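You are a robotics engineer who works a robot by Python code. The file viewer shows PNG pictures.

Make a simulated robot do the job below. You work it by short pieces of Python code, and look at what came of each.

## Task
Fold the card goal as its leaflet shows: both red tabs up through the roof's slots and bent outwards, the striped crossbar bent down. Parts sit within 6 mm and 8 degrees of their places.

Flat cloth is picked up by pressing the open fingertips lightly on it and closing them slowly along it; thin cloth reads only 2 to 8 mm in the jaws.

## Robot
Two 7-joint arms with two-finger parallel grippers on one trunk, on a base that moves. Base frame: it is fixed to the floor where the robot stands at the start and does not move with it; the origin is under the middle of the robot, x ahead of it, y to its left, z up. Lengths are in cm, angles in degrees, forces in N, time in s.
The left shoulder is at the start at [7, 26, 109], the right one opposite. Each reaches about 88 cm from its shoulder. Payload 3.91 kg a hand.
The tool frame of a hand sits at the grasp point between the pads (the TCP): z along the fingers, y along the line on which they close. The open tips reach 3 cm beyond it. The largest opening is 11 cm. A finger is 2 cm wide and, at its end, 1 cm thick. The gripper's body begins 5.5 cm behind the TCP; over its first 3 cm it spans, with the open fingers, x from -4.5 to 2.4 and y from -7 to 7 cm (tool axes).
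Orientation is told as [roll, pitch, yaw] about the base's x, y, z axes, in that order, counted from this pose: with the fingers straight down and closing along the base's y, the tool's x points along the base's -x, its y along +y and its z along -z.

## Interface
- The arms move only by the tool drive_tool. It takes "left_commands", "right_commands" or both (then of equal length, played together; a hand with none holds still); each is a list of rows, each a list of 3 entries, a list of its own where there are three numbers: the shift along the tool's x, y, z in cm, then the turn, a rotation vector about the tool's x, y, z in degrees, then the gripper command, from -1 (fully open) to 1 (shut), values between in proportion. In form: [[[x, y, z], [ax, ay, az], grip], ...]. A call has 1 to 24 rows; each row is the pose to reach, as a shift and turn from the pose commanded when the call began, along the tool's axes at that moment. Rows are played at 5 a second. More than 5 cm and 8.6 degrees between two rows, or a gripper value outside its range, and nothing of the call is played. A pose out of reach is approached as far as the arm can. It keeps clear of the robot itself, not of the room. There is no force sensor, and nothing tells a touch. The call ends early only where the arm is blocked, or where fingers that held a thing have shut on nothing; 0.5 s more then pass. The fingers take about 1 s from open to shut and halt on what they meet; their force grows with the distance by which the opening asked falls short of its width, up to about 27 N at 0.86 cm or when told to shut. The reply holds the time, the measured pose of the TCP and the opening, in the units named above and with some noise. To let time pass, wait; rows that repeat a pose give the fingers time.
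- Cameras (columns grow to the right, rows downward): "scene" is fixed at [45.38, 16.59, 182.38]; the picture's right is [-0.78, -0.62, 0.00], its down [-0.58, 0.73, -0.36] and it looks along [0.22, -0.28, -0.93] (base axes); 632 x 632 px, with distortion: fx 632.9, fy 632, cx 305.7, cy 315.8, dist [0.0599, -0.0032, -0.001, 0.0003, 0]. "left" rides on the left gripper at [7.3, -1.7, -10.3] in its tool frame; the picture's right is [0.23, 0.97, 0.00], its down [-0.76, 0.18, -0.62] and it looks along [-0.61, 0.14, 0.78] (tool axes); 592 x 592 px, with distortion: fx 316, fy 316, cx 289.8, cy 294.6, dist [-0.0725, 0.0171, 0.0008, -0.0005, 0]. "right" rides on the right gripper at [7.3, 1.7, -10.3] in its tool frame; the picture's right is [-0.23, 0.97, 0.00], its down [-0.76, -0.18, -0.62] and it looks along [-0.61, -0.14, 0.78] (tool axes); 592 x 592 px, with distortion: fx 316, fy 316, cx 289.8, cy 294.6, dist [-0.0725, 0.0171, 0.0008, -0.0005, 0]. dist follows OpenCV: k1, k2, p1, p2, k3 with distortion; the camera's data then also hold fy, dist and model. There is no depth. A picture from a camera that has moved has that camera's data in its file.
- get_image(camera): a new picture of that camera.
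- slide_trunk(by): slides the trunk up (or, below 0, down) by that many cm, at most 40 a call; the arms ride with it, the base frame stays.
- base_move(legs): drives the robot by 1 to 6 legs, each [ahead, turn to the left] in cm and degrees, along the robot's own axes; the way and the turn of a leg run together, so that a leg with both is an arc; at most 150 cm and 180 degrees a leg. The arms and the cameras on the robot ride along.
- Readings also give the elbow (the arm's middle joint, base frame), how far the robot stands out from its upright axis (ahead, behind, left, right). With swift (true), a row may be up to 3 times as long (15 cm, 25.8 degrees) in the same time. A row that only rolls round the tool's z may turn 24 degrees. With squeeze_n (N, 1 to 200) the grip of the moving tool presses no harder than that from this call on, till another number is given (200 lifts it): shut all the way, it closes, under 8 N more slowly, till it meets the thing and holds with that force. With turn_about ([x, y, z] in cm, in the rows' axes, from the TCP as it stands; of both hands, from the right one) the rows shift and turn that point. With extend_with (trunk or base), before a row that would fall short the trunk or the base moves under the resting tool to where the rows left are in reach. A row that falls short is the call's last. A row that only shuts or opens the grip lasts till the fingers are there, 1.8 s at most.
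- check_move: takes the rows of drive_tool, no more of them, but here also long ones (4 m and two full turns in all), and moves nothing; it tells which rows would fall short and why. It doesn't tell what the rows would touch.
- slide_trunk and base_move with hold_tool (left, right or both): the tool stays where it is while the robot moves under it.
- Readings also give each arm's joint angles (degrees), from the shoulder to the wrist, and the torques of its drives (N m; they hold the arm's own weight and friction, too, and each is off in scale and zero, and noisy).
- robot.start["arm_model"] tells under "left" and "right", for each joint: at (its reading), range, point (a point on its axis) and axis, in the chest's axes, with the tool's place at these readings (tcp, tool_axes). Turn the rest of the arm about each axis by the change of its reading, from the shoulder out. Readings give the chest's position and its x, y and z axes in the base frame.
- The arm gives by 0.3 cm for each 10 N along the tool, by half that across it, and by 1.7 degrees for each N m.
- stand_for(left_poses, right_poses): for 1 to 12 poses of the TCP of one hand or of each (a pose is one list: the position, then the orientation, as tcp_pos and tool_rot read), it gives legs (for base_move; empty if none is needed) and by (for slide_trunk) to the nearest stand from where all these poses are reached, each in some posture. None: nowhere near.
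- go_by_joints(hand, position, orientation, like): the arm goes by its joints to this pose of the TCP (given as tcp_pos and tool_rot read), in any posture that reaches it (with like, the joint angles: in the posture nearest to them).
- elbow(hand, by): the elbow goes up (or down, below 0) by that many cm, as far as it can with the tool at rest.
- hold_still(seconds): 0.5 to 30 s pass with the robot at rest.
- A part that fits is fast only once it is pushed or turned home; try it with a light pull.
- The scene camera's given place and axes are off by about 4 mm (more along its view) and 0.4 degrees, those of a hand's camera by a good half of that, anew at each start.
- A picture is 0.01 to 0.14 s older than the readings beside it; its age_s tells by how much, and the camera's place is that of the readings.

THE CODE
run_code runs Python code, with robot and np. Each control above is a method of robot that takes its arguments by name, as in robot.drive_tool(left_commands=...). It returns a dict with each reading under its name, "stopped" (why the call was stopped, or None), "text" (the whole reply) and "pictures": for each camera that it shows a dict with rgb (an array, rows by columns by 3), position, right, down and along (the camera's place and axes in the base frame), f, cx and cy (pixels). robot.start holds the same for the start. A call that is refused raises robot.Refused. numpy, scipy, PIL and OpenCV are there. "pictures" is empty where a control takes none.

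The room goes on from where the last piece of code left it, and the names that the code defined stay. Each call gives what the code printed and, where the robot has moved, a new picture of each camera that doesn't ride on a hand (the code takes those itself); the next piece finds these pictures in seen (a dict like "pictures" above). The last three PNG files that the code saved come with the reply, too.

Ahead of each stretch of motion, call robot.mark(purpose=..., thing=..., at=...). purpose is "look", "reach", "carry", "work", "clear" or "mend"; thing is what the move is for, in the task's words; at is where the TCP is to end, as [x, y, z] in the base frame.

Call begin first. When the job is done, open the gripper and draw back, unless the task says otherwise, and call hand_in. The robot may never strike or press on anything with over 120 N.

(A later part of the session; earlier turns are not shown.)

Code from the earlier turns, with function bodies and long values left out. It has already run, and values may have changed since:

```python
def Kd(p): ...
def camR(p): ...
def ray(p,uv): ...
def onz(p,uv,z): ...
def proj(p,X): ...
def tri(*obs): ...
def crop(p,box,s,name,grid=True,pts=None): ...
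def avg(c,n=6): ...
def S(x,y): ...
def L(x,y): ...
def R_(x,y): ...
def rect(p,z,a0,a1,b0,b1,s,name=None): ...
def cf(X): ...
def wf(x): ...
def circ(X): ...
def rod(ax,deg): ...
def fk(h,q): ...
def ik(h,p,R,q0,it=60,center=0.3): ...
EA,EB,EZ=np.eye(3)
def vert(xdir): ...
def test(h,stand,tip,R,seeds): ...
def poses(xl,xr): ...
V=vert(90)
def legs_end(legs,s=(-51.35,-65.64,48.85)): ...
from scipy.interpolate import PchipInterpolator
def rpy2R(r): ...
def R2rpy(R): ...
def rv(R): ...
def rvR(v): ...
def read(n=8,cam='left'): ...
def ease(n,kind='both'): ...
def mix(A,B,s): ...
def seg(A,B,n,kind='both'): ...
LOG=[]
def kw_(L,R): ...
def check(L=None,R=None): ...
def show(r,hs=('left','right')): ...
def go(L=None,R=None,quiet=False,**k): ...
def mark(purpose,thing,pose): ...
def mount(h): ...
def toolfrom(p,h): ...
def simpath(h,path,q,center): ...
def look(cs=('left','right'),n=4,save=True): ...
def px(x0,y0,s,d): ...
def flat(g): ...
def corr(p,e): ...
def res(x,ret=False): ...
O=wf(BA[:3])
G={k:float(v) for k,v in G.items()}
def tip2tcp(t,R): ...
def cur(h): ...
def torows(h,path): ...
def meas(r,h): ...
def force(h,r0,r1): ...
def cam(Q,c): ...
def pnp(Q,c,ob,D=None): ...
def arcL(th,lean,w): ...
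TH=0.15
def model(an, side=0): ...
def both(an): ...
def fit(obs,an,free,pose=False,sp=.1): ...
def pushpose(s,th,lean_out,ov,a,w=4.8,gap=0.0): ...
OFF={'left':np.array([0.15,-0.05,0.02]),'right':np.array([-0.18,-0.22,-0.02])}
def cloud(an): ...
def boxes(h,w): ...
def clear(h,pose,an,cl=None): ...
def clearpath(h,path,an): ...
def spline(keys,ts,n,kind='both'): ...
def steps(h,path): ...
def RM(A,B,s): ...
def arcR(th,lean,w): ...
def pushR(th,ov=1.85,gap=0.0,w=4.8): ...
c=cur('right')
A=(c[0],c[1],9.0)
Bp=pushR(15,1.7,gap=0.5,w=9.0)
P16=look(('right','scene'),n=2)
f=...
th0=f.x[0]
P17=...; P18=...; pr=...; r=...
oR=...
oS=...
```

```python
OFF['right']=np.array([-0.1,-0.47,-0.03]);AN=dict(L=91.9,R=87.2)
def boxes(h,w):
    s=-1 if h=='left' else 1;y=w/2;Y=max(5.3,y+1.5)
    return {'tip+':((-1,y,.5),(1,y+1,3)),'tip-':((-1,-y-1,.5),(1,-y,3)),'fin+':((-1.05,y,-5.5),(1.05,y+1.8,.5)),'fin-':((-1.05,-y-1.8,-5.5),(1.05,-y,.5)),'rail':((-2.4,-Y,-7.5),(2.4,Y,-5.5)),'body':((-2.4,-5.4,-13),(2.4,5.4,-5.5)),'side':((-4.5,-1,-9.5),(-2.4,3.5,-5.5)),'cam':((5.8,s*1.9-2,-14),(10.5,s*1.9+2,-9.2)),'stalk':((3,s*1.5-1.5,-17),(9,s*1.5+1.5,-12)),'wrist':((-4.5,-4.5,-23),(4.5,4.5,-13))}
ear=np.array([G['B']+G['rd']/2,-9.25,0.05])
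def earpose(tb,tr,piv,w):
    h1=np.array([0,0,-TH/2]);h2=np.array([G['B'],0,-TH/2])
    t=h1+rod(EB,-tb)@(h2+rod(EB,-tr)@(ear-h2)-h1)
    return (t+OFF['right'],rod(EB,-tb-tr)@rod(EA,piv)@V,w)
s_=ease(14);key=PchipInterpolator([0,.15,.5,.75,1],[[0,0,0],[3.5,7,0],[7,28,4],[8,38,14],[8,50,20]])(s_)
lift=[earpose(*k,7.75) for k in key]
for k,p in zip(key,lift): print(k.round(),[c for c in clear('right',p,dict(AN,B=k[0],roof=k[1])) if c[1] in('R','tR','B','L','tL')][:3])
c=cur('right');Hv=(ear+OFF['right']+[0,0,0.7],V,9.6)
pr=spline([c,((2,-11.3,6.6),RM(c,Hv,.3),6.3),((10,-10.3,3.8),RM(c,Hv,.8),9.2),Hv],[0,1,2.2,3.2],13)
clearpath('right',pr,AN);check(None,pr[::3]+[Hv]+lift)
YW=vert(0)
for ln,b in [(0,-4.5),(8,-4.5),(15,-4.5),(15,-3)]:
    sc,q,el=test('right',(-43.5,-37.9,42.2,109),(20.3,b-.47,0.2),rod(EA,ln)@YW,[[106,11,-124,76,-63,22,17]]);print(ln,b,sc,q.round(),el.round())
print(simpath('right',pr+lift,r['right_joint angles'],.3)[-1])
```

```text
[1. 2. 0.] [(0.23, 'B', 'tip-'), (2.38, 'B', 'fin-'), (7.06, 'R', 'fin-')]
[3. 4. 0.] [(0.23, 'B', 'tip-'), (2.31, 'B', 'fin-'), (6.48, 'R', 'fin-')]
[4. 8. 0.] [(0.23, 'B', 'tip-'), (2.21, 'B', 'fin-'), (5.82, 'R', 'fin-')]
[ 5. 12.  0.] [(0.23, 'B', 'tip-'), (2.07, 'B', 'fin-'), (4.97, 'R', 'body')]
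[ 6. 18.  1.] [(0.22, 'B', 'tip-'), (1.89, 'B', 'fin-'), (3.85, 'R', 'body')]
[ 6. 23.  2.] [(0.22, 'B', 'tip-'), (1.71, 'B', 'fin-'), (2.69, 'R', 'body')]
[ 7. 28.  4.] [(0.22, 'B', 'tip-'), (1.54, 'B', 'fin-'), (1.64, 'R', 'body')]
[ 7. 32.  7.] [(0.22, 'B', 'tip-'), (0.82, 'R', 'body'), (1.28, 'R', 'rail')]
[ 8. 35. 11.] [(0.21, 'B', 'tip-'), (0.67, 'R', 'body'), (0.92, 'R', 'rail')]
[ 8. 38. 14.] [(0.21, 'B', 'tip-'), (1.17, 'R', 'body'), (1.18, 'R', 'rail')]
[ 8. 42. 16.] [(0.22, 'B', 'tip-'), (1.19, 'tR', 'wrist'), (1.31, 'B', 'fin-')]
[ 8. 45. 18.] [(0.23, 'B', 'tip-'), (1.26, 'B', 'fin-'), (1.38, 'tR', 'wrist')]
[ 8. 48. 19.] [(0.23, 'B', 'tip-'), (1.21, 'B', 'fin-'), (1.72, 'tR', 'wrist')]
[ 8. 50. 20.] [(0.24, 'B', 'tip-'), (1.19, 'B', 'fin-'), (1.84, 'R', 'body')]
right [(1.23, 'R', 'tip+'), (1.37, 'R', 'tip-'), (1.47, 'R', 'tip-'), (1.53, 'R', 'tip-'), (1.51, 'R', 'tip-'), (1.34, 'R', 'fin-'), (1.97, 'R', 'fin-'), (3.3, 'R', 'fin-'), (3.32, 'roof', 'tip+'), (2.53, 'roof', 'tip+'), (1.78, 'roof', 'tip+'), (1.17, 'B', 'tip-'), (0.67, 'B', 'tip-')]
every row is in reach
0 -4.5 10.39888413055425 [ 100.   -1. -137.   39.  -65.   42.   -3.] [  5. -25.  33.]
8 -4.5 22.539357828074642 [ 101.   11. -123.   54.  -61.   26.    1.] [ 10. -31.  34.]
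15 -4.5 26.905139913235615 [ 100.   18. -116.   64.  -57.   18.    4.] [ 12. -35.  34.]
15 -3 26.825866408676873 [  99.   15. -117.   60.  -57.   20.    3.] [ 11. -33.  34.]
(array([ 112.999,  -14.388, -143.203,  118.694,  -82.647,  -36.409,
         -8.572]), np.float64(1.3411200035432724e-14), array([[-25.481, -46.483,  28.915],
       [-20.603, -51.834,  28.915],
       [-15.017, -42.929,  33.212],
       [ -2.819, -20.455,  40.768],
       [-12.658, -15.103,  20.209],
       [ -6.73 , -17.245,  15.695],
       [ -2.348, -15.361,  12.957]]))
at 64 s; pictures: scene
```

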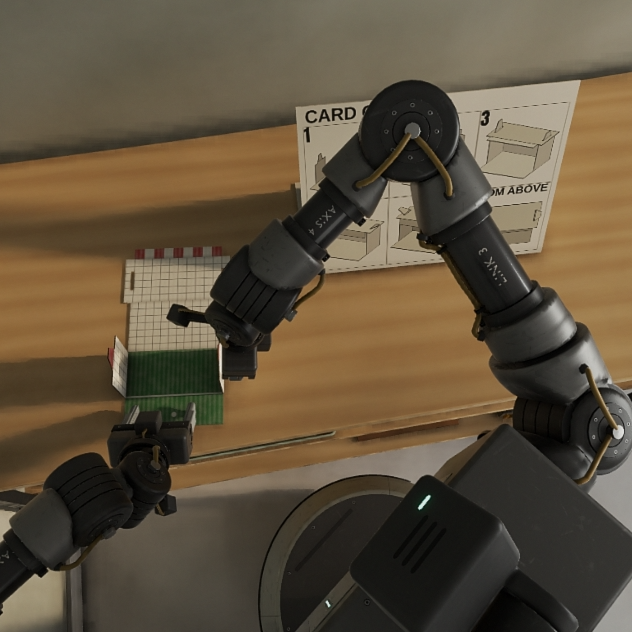

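```python
mark('reach','back wall and roof',pr[-1]);r=go(None,pr);P19=look(('right',),n=3,save=False);crop(P19['right'],(0,0,592,400),2.5,'a.png')
```

```text
t 66.7 chest z 108.97
l tip [-10.34   1.31   0.81] err [-0.09  0.06  0.24] rot [ 0.  -0.2  0.1] w 7.84 q [  89   31 -100  127  -54  -38  133] tq [11.29, -0.32, 6.05, -0.62, 0.52, 0.43, -0.3]
r tip [12.95 -9.72  0.76] err [-0.   -0.    0.04] rot [ 0.4 -0.1 -0.2] w 9.64 q [ 109   13 -128   81  -59   23  -69] tq [25.36, 2.14, 5.25, -3.55, 0.36, -0.07, 0.14]
at 67 s; pictures: scene, a.png
```

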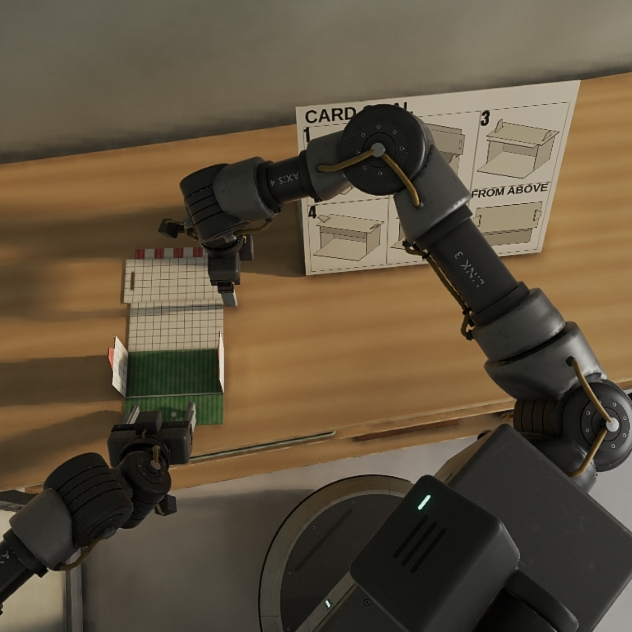

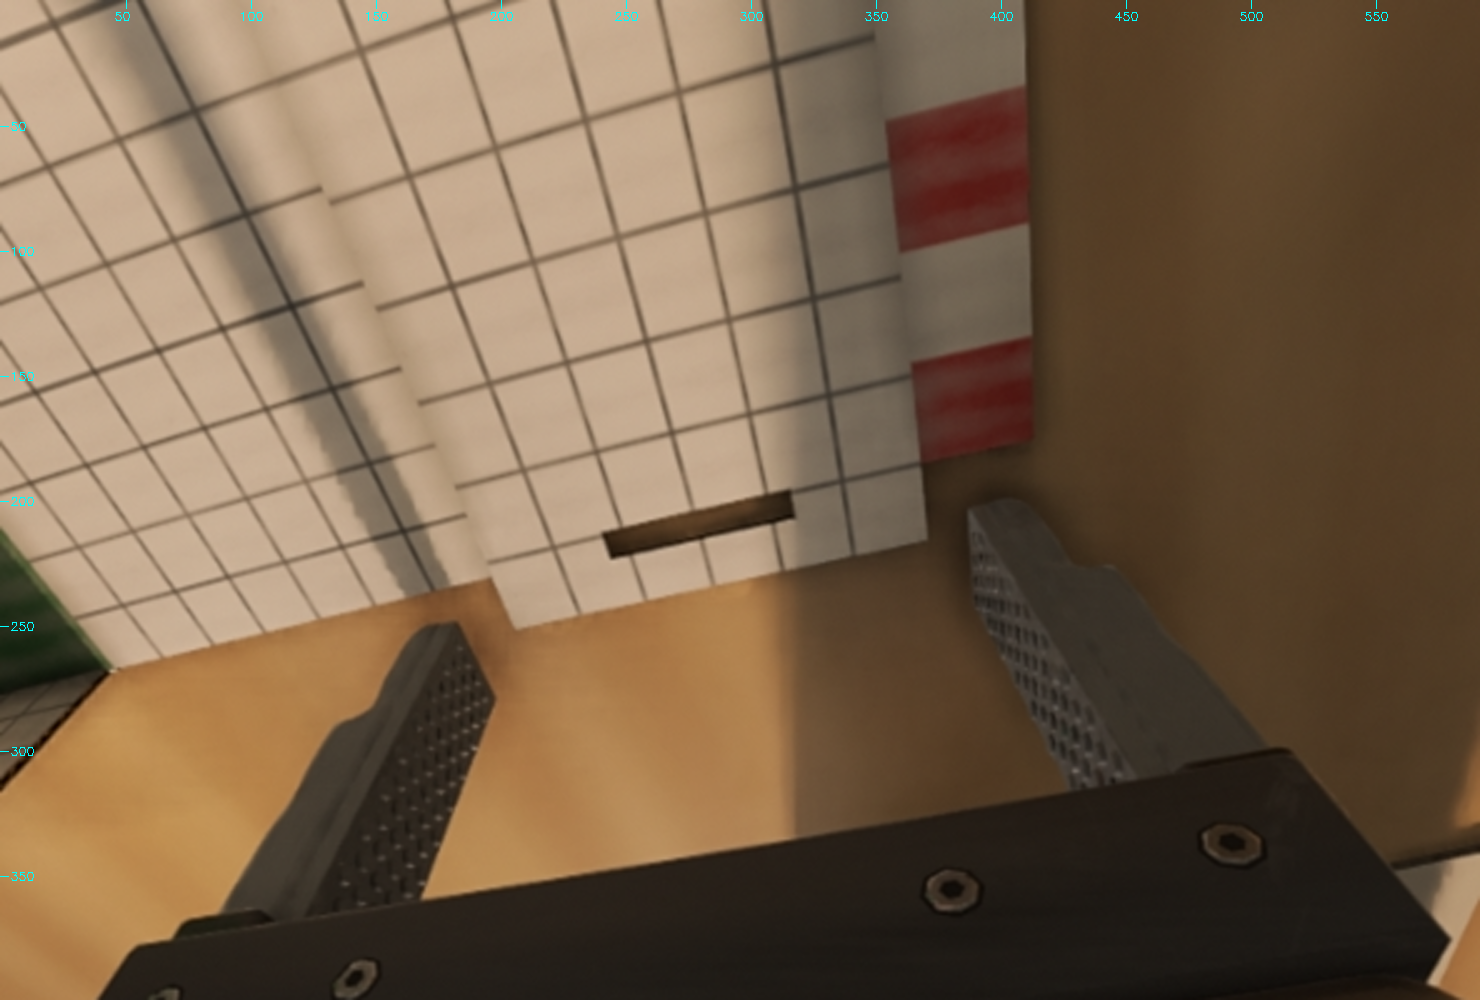

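```python
t,e=pnp(P19,'right',px(0,0,2.5,dict(BR=(112,670),backR=(492,578),roofRn=(516,630),roofRf=(927,540),barRn=(921,463),barRf=(1033,440),sR1=(602,533),sR2=(611,559),sR3=(795,518),sR4=(791,490))));print(t,e,cur('right')[0]-t)
for u in px(0,0,2.5,dict(a=(456,623),b=(495,698),c=(967,509))).values(): print(cf(onz(cam(P19,'right'),u,O[2]+t[2]))-cf(toolfrom(P19['right'],'right')[0])+tip2tcp(t,V))
dd=np.clip(ear-t,-.15,.15)*[1,1,0];OFF['right']=OFF['right']+dd;print(OFF)
c=cur('right');Dn=(ear+OFF['right']+[0,0,-0.2],V,9.3)
pr=seg(c,Dn,3,'out')
mark('reach','back wall and roof',pr[-1]);r=go(None,pr)
z=meas(r,'right')[0][2]
pc=[(Dn[0]+[0,0,.04],V,w) for w in (8.5,7.75)]
r=go(None,pc,squeeze_n=9);P20=look(('right',),n=3,save=False);crop(P20['right'],(0,0,592,400),2.5,'a.png')
```

```text
[13.043 -9.277  0.717] 2.7 [-0.088 -0.443  0.003]
[ 8.224 -8.347  0.756]
[  8.243 -10.154   0.756]
[17.831 -8.353  0.756]
{'left': array([ 0.15, -0.05,  0.02]), 'right': array([-0.088, -0.443, -0.03 ])}
t 67.5 chest z 108.98
l tip [-10.34   1.31   0.81] err [-0.09  0.06  0.24] rot [ 0.  -0.2  0.1] w 7.84 q [  89   31 -100  127  -54  -38  133] tq [11.72, -0.6, 6.05, 0.69, 0.64, 0.48, -0.5]
r tip [13.02 -9.69  0.01] err [ 0.06 -0.    0.19] rot [-0.2 -0.1 -0.2] w 9.35 q [ 108   13 -128   81  -59   23  -69] tq [23.14, 1.16, 5.14, -3.23, 0.52, -0.04, 0.15]
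t 69.1 chest z 108.97
l tip [-10.38   1.31   0.8 ] err [-0.13  0.06  0.23] rot [-0.  -0.1 -0. ] w 7.84 q [  89   31 -100  127  -54  -38  132] tq [11.95, -0.45, 6.19, 0.81, 0.77, 0.4, -0.25]
r tip [13.06 -9.71 -0.  ] err [ 0.1  -0.02  0.14] rot [0.  0.  0.1] w 8.17 q [ 108   13 -128   81  -59   23  -70] tq [22.96, -0.23, 5.57, -3.49, 0.85, 0.17, 0.25]
at 69 s; pictures: scene, a.png
```

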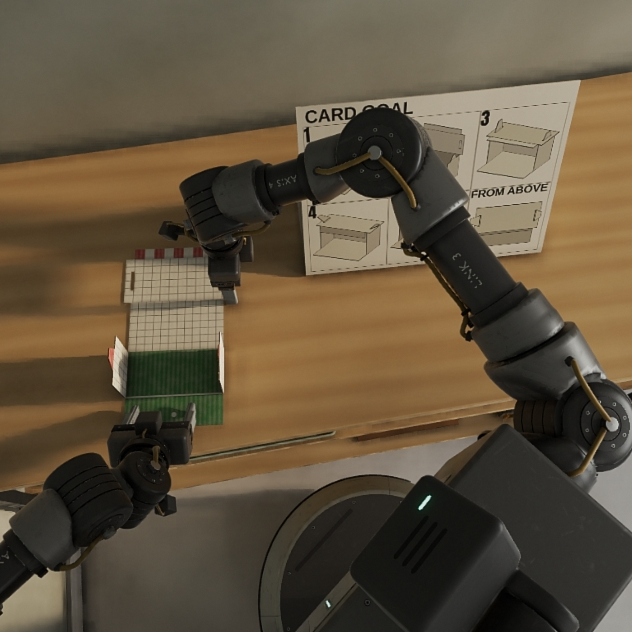

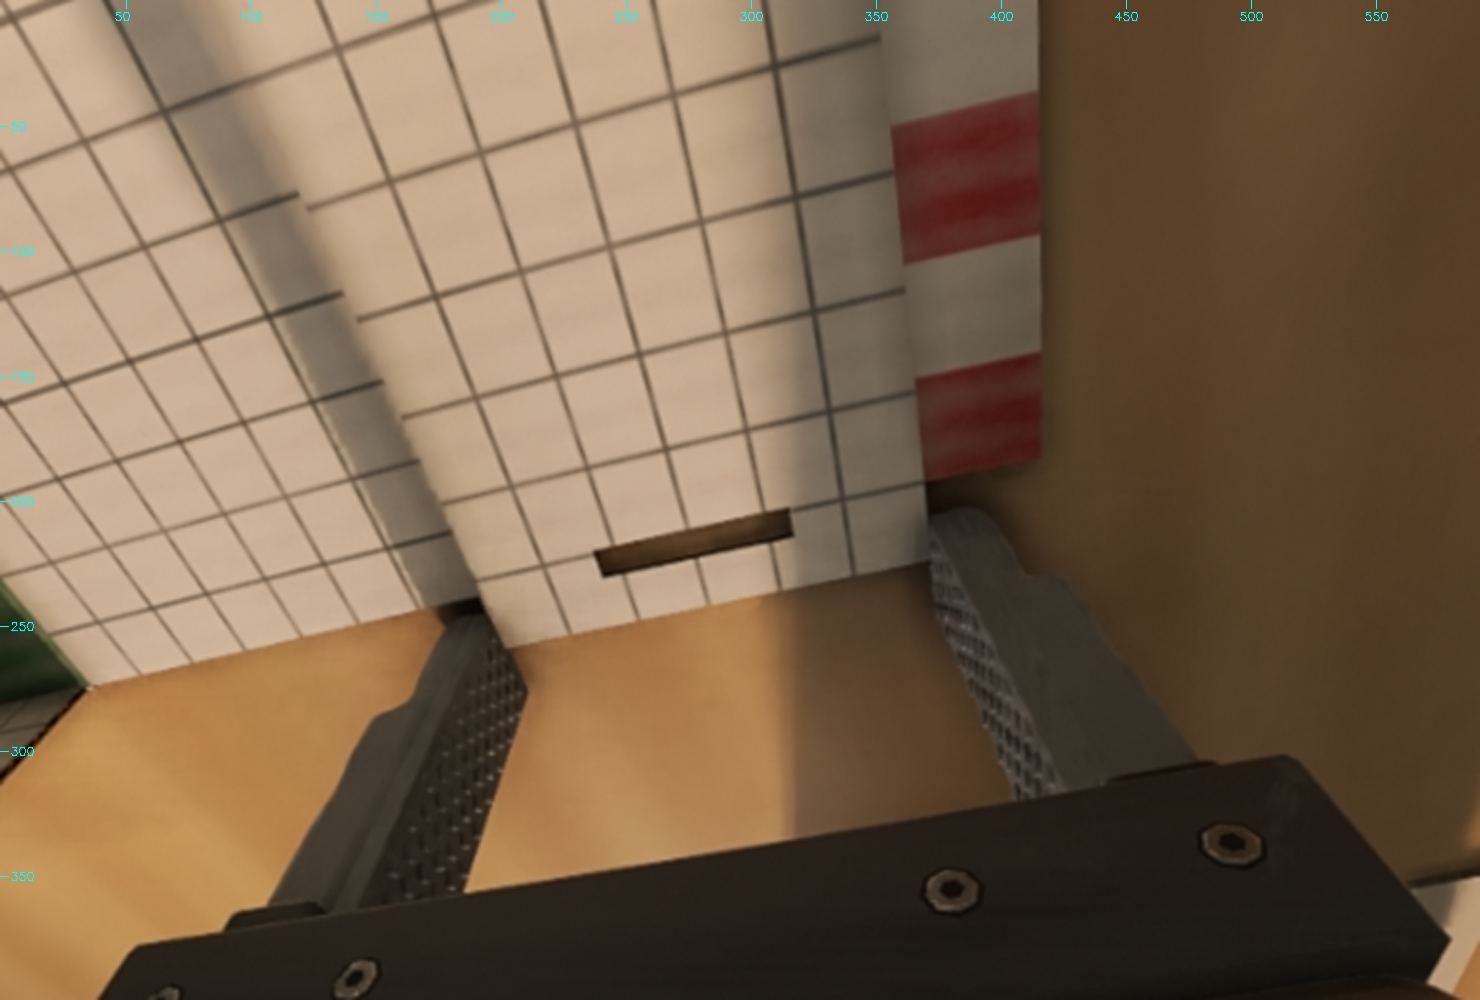

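```python
key=PchipInterpolator([0,.15,.5,.75,1],[[0,0,0],[3.5,7,0],[6.5,27,5],[7,37,15],[7,48,19]])(ease(14))
lift=[earpose(*k,7.75) for k in key]
print([[c for c in clear('right',p,dict(AN,B=k[0],roof=k[1])) if c[1] in('R','tR')][0] for k,p in zip(key,lift)],steps('right',lift))
txt=robot.check_move(**kw_(None,lift)[0])['text'];print(txt)
if txt.startswith('every'):
    mark('work','back wall and roof',lift[-1]);r=go(None,lift);P21=look(('right','left'),n=1,save=False);crop(P21['right'],(0,0,592,400),2.5,'a.png');crop(P21['left'],(0,100,592,400),2.5,'b.png')
```

```text
[(7.05, 'R', 'fin-'), (6.47, 'R', 'fin-'), (5.83, 'R', 'fin-'), (5.03, 'R', 'body'), (3.98, 'R', 'body'), (2.89, 'R', 'body'), (1.91, 'R', 'body'), (1.12, 'R', 'body'), (1.02, 'R', 'body'), (1.41, 'R', 'body'), (1.51, 'tR', 'wrist'), (1.44, 'tR', 'wrist'), (1.57, 'tR', 'wrist'), (1.65, 'tR', 'wrist')] (np.float64(6.0), np.float64(0.6))
every row is in reach
t 72.4 chest z 108.94
l tip [-10.34   1.3    0.81] err [-0.09  0.05  0.24] rot [-0.  -0.2 -0. ] w 7.85 q [  89   31 -100  127  -54  -38  132] tq [12.79, -0.53, 6.22, 1.06, 0.52, 0.64, -0.32]
r tip [11.07 -9.47  4.63] err [0.05 0.23 0.16] rot [0.1 0.  0. ] w 7.88 q [ 114  -11 -141  118  -79  -35  -14] tq [19.74, 4.95, 1.53, -1.71, -1.09, -0.45, 0.11]
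at 72 s; pictures: scene, a.png, b.png
```

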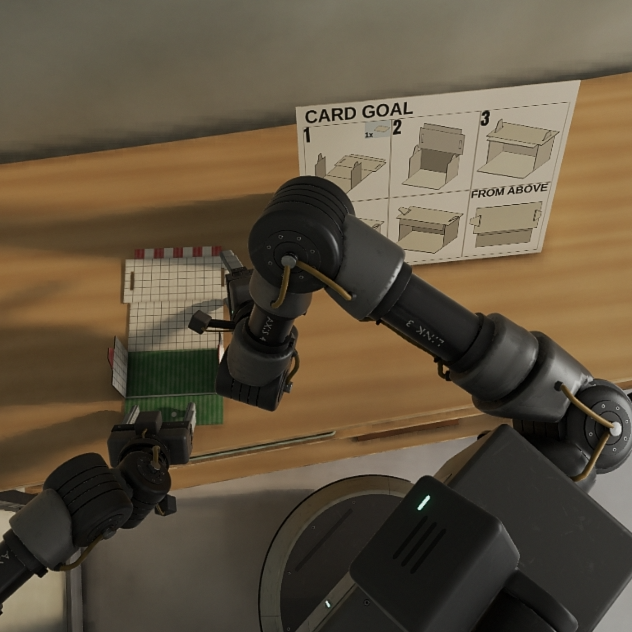

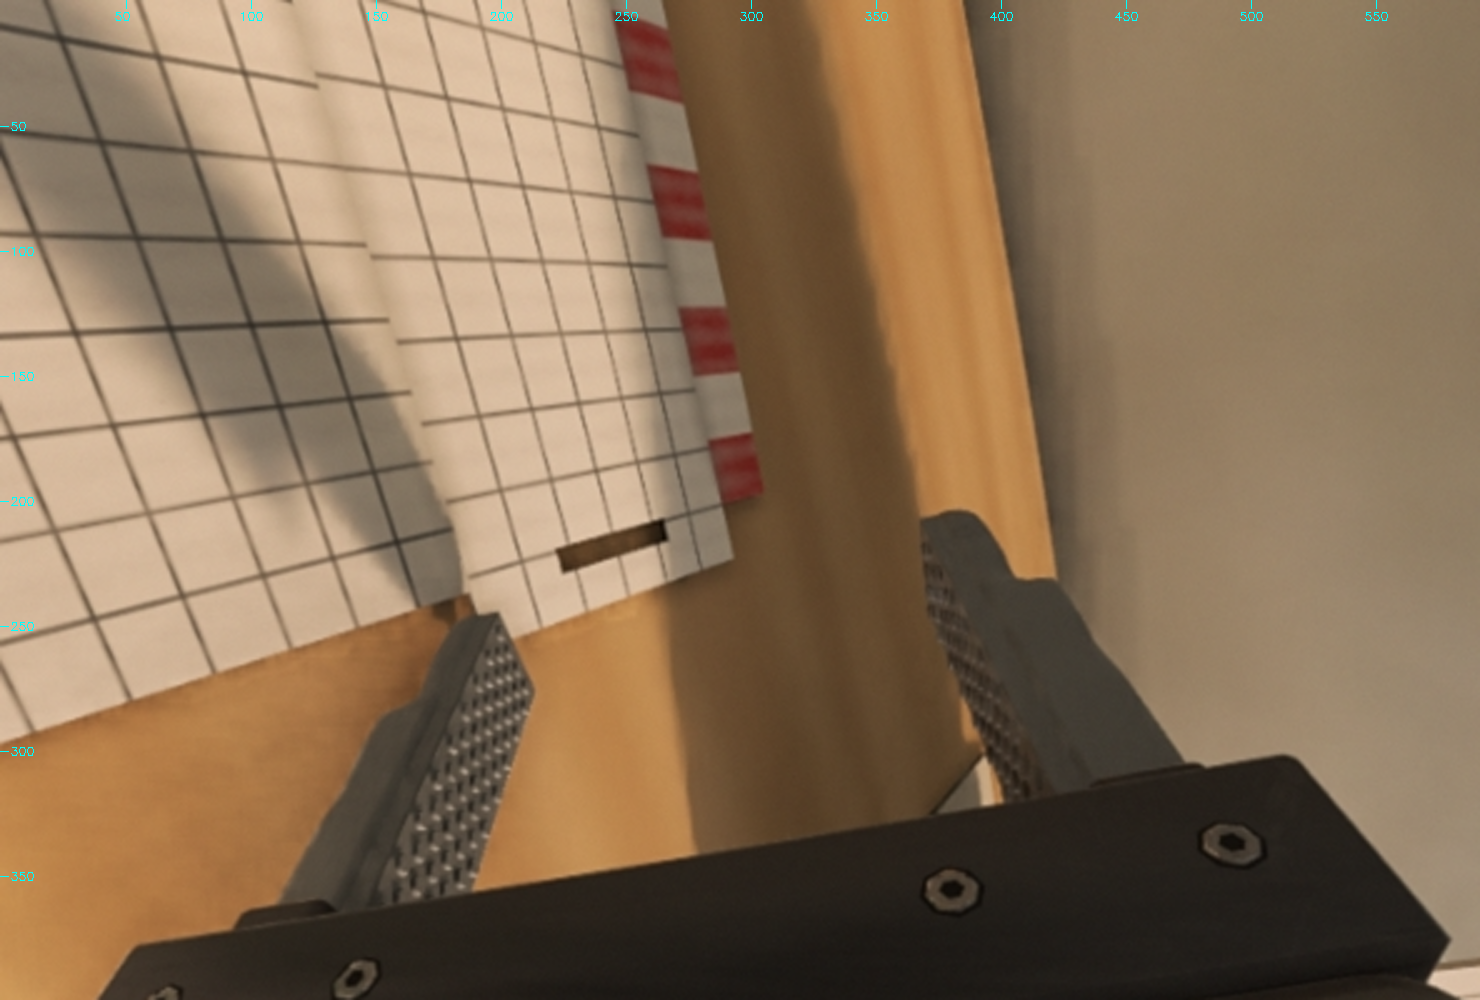

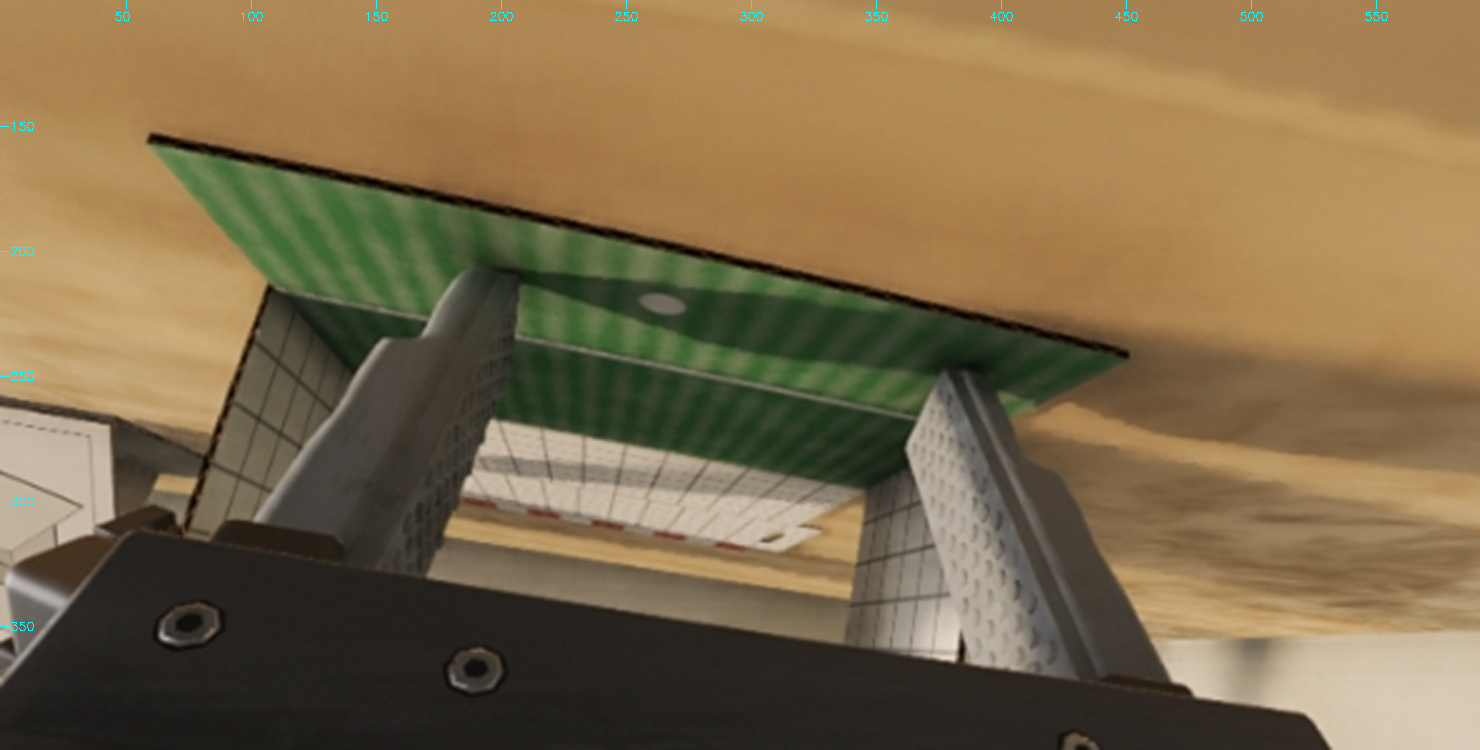

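```python
f=fit([(P21,'right',px(0,0,2.5,dict(backR=(470,595),roofRf=(734,558),barRn=(722,504),barRf=(764,492),sR1=(556,549),sR2=(563,574),sR3=(668,540),sR4=(663,517))))],dict(AN),['roof'],pose=True)
print(pnp(P20,'right',px(0,0,2.5,dict(BR=(88,686),backR=(484,598),roofRn=(509,648),roofRf=(931,562),barRn=(925,482),barRf=(1042,457),sR1=(593,551),sR2=(603,578),sR3=(794,536),sR4=(789,508)))))
ZW=9.0;ZR=rod(EA,1.8)@YW
def zpose(tr,inter,dz=0.0,tb=0.0,w=ZW):
    t=np.array([G['B']+7.15,-G['rw']+ZW/2+inter,0.05+ZW/2*np.sin(np.radians(1.8))+dz])
    h1=np.array([0,0,-TH/2]);h2=np.array([G['B'],0,-TH/2])
    t=h1+rod(EB,-tb)@(h2+rod(EB,-tr)@(t-h2)-h1)
    return (t+OFF['right'],rod(EB,-tb-tr)@ZR,w)
c=cur('right');Z0p=zpose(0,-0.4,-0.13)
pr=spline([c,((13,-9.3,5.6),RM(c,Z0p,.2),8.2),((15.6,-6.3,3.2),RM(c,Z0p,.8),9),zpose(0,-.4,.7),Z0p],[0,1,3,4,4.6],19)
clearpath('right',pr,AN);print(steps('right',pr))
lift=[zpose(t,.42) for t in 49*ease(11)]
print([c for c in clear('right',lift[-1],dict(AN,roof=49)) if c[1] in('R','tR','L','tL','B')][:3])
check(None,pr[::2]+lift);o=simpath('right',pr+lift,r['right_joint angles'],.3)[-1];print(o[0].round(),o[2][3:].round())
```

```text
{'roof': (0.4, 0.4)} pose [-0.05 -0.22  0.04] rms 0.66 cam shift [array([0.  , 0.  , 0.01])]
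(array([13.122, -9.229,  0.043]), np.float64(5.3))
right [(0.74, 'roof', 'tip-'), (0.93, 'tR', 'wrist'), (0.43, 'R', 'body'), (0.89, 'R', 'body'), (1.66, 'R', 'body'), (2.01, 'roof', 'tip-'), (2.15, 'roof', 'tip-'), (2.28, 'roof', 'tip-'), (2.38, 'roof', 'tip-'), (2.44, 'roof', 'tip-'), (2.42, 'roof', 'tip-'), (2.33, 'roof', 'tip-'), (2.06, 'roof', 'tip-'), (1.65, 'roof', 'tip-'), (1.02, 'roof', 'tip+'), (0.63, 'roof', 'tip+'), (0.43, 'roof', 'tip+'), (0.24, 'roof', 'tip-'), (0.08, 'roof', 'tip-')]
(np.float64(11.1), np.float64(1.0))
[(1.9, 'R', 'side'), (2.31, 'tR', 'wrist'), (3.61, 'R', 'wrist')]
every row is in reach
[ 112.  -12. -135.   89.  -78.  -10.   50.] [[ -2. -21.  41.]
 [ -8.  -5.  26.]
 [ -3.  -5.  20.]
 [  1.  -5.  16.]]
at 72 s; pictures: scene
```

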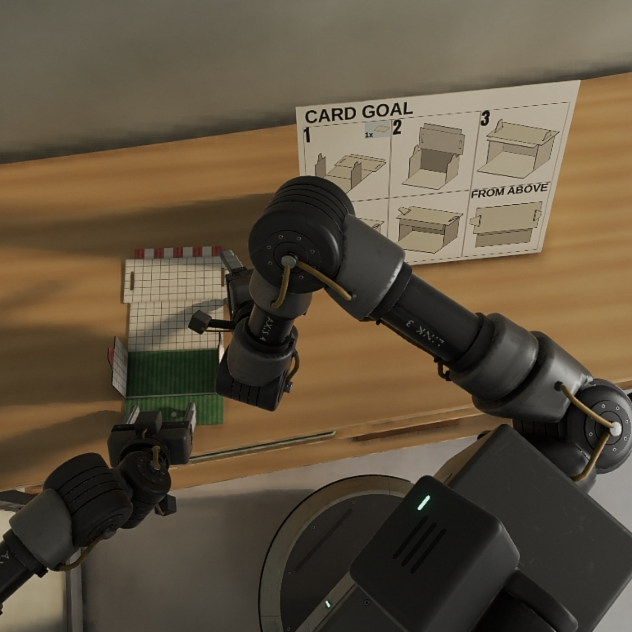

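```python
pr=spline([c,((14,-9.8,6.2),RM(c,Z0p,.18),8.2),((15.8,-6.3,3.4),RM(c,Z0p,.78),9),(zpose(0,-.4,.7)[0],RM(c,Z0p,.98),9),Z0p],[0,1,3.2,4.1,4.6],22,'lin')
print(min(min(x for x in clear('right',p,AN) if x[1] in('R','tR')) for p in pr),steps('right',pr));clearpath('right',pr[-6:],AN)
cl_=cur('left');pl=seg(cl_,(cl_[0]+[0,0,-0.14],cl_[1],cl_[2]),22)
if steps('right',pr)[0]<8.55:
    mark('mend','roof',pr[-1]);r=go(pl,pr);P22=look(('right','left'),n=2,save=False);crop(P22['right'],(0,0,592,400),2.5,'a.png');crop(P22['left'],(0,100,592,400),2.5,'b.png')
```

```text
(1.1, 'tR', 'wrist') (np.float64(6.9), np.float64(1.0))
right [(1.98, 'roof', 'tip-'), (1.56, 'roof', 'tip-'), (1.08, 'roof', 'tip+'), (0.63, 'roof', 'tip+'), (0.36, 'roof', 'tip-'), (0.08, 'roof', 'tip-')]
t 77.3 chest z 108.99
l tip [-10.33   1.29   0.8 ] err [-0.08  0.04  0.37] rot [ 0.1 -0.4  0.2] w 7.85 q [  89   30 -100  127  -54  -38  132] tq [10.57, -0.86, 5.32, 1.63, 0.32, 0.63, -0.2]
r tip [15.9  -5.47  0.19] err [-0.04  0.04  0.16] rot [ 0.1 -0.  -0.1] w 8.94 q [ 101    9 -118   61  -70   22    6] tq [24.61, 1.56, 4.17, -2.54, -0.1, 0.4, 0.13]
at 77 s; pictures: scene, a.png, b.png
```

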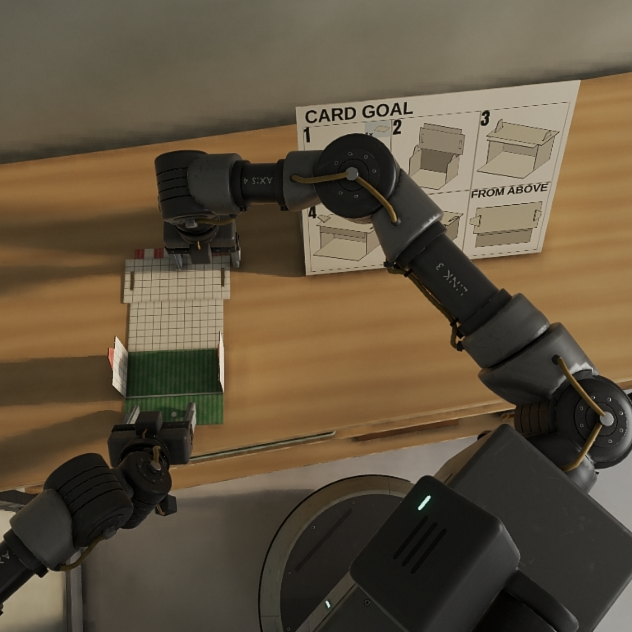

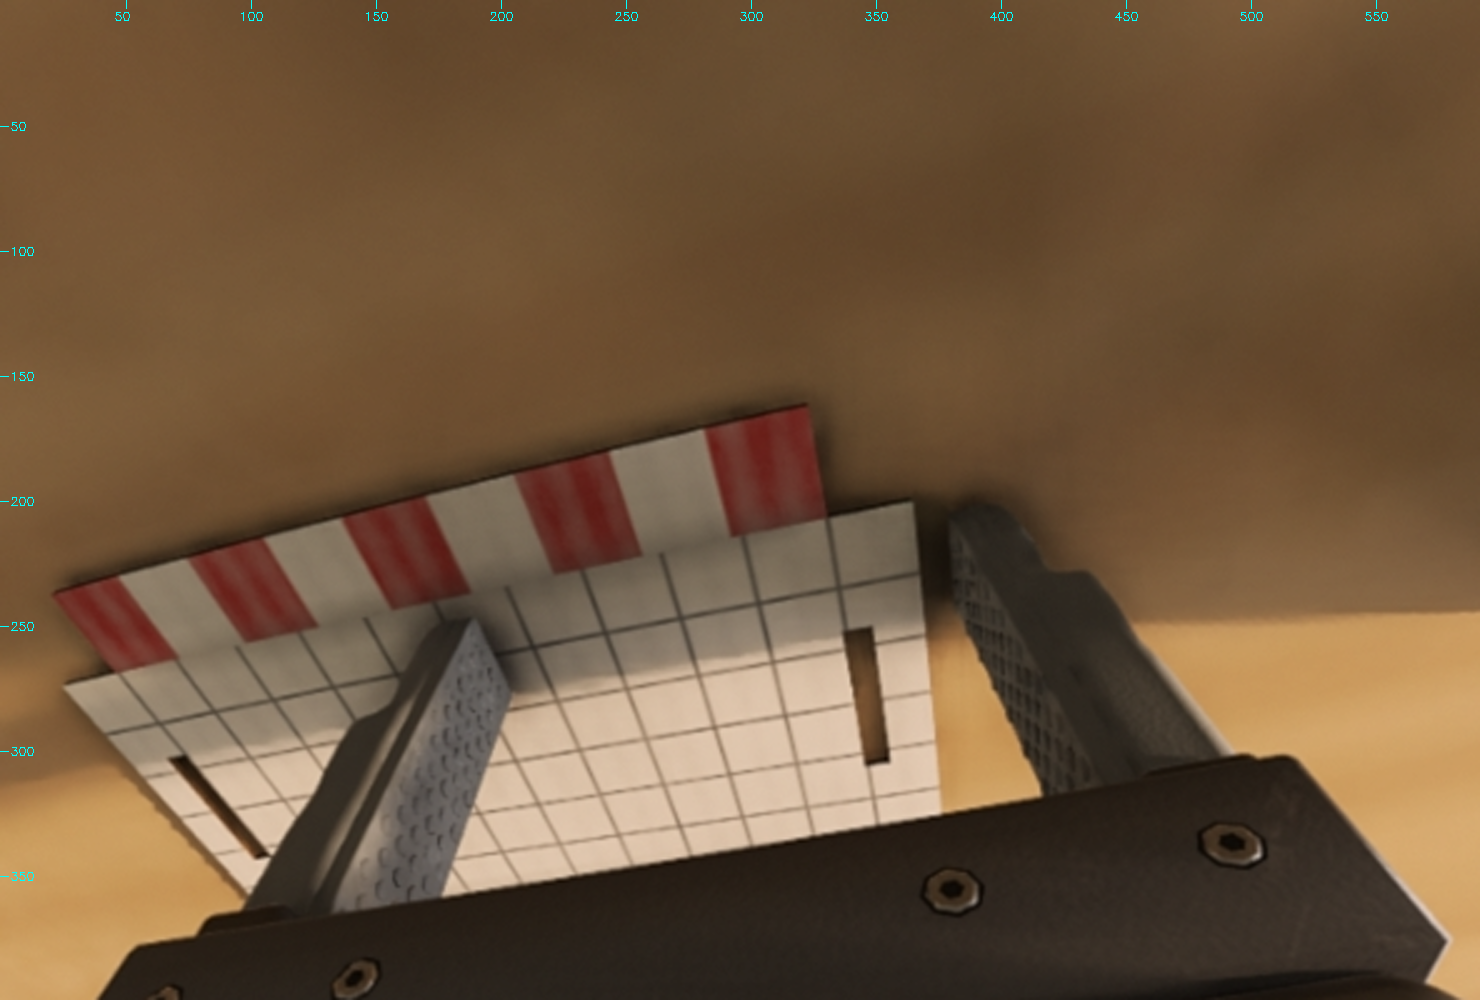

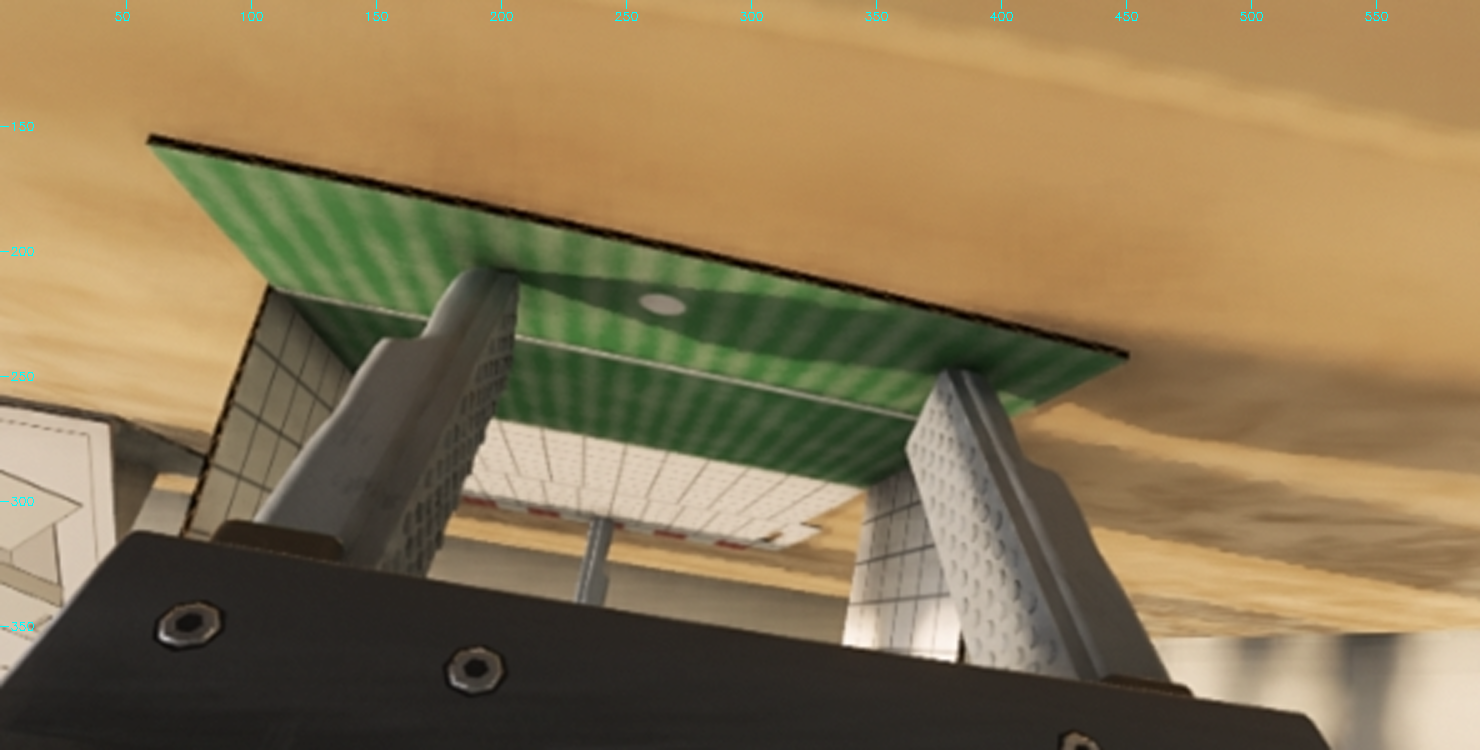

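```python
ob=px(0,0,2.5,dict(barRf=(807,406),barLf=(53,595),barRn=(827,518),roofRf=(913,501),roofLf=(63,685),sR1=(867,766),sR2=(890,762),sR3=(873,626),sR4=(844,632),sL1=(256,858),sL2=(271,855),sL3=(184,755),sL4=(167,759)))
t,e=pnp(P22,'right',ob);print(t,e,cur('right')[0]-t)
fit([(P22,'right',ob)],AN,['roof'],pose=True)
for u in px(0,0,2.5,dict(a=(950,514),b=(954,603),e1=(914,520),e2=(923,610))).values(): print(cf(onz(cam(P22,'right'),u,O[2]-0.05)))
print(force('right',LOG[-5][0],LOG[-1][0]))
```

```text
[15.968 -5.284  0.168] 2.0 [-0.027 -0.225 -0.137]
{'roof': (0.3, 0.2)} pose [-0.03 -0.07 -0.03] rms 0.63 cam shift [array([ 0.  , -0.  ,  0.09])]
[16.831 -9.854 -0.05 ]
[15.036 -9.811 -0.05 ]
[16.849 -9.227 -0.05 ]
[15.006 -9.227 -0.05 ]
[2.  2.4 0.3]
at 77 s; pictures: none, as the robot has not moved
```

```python
OFF['right']=np.array([-0.05,-0.24,-0.03])
pr=[zpose(0,i,-0.13) for i in (-0.3,0.05,0.3,0.42)]+[zpose(t,.42) for t in (2,6,11,16)]
mark('work','roof',pr[-1]);r=go(None,pr);P23=look(('right','left'),n=1,save=False);crop(P23['right'],(0,0,592,400),2.5,'a.png');crop(P23['left'],(0,100,592,400),2.5,'b.png')
```

```text
t 79.4 chest z 108.97
l tip [-10.3    1.27   0.8 ] err [-0.05  0.02  0.37] rot [ 0.  -0.4  0.3] w 7.84 q [  89   30 -100  128  -54  -38  133] tq [10.9, -0.74, 4.96, 0.92, 0.13, 0.86, -0.36]
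r tip [15.5  -4.32  2.19] err [-0.13  0.17  0.07] rot [-0.  -0.3 -0. ] w 8.93 q [ 105    6 -120   73  -70    7   18] tq [24.77, 1.93, 5.06, -3.45, 0.09, -0.18, 0.04]
at 79 s; pictures: scene, a.png, b.png
```

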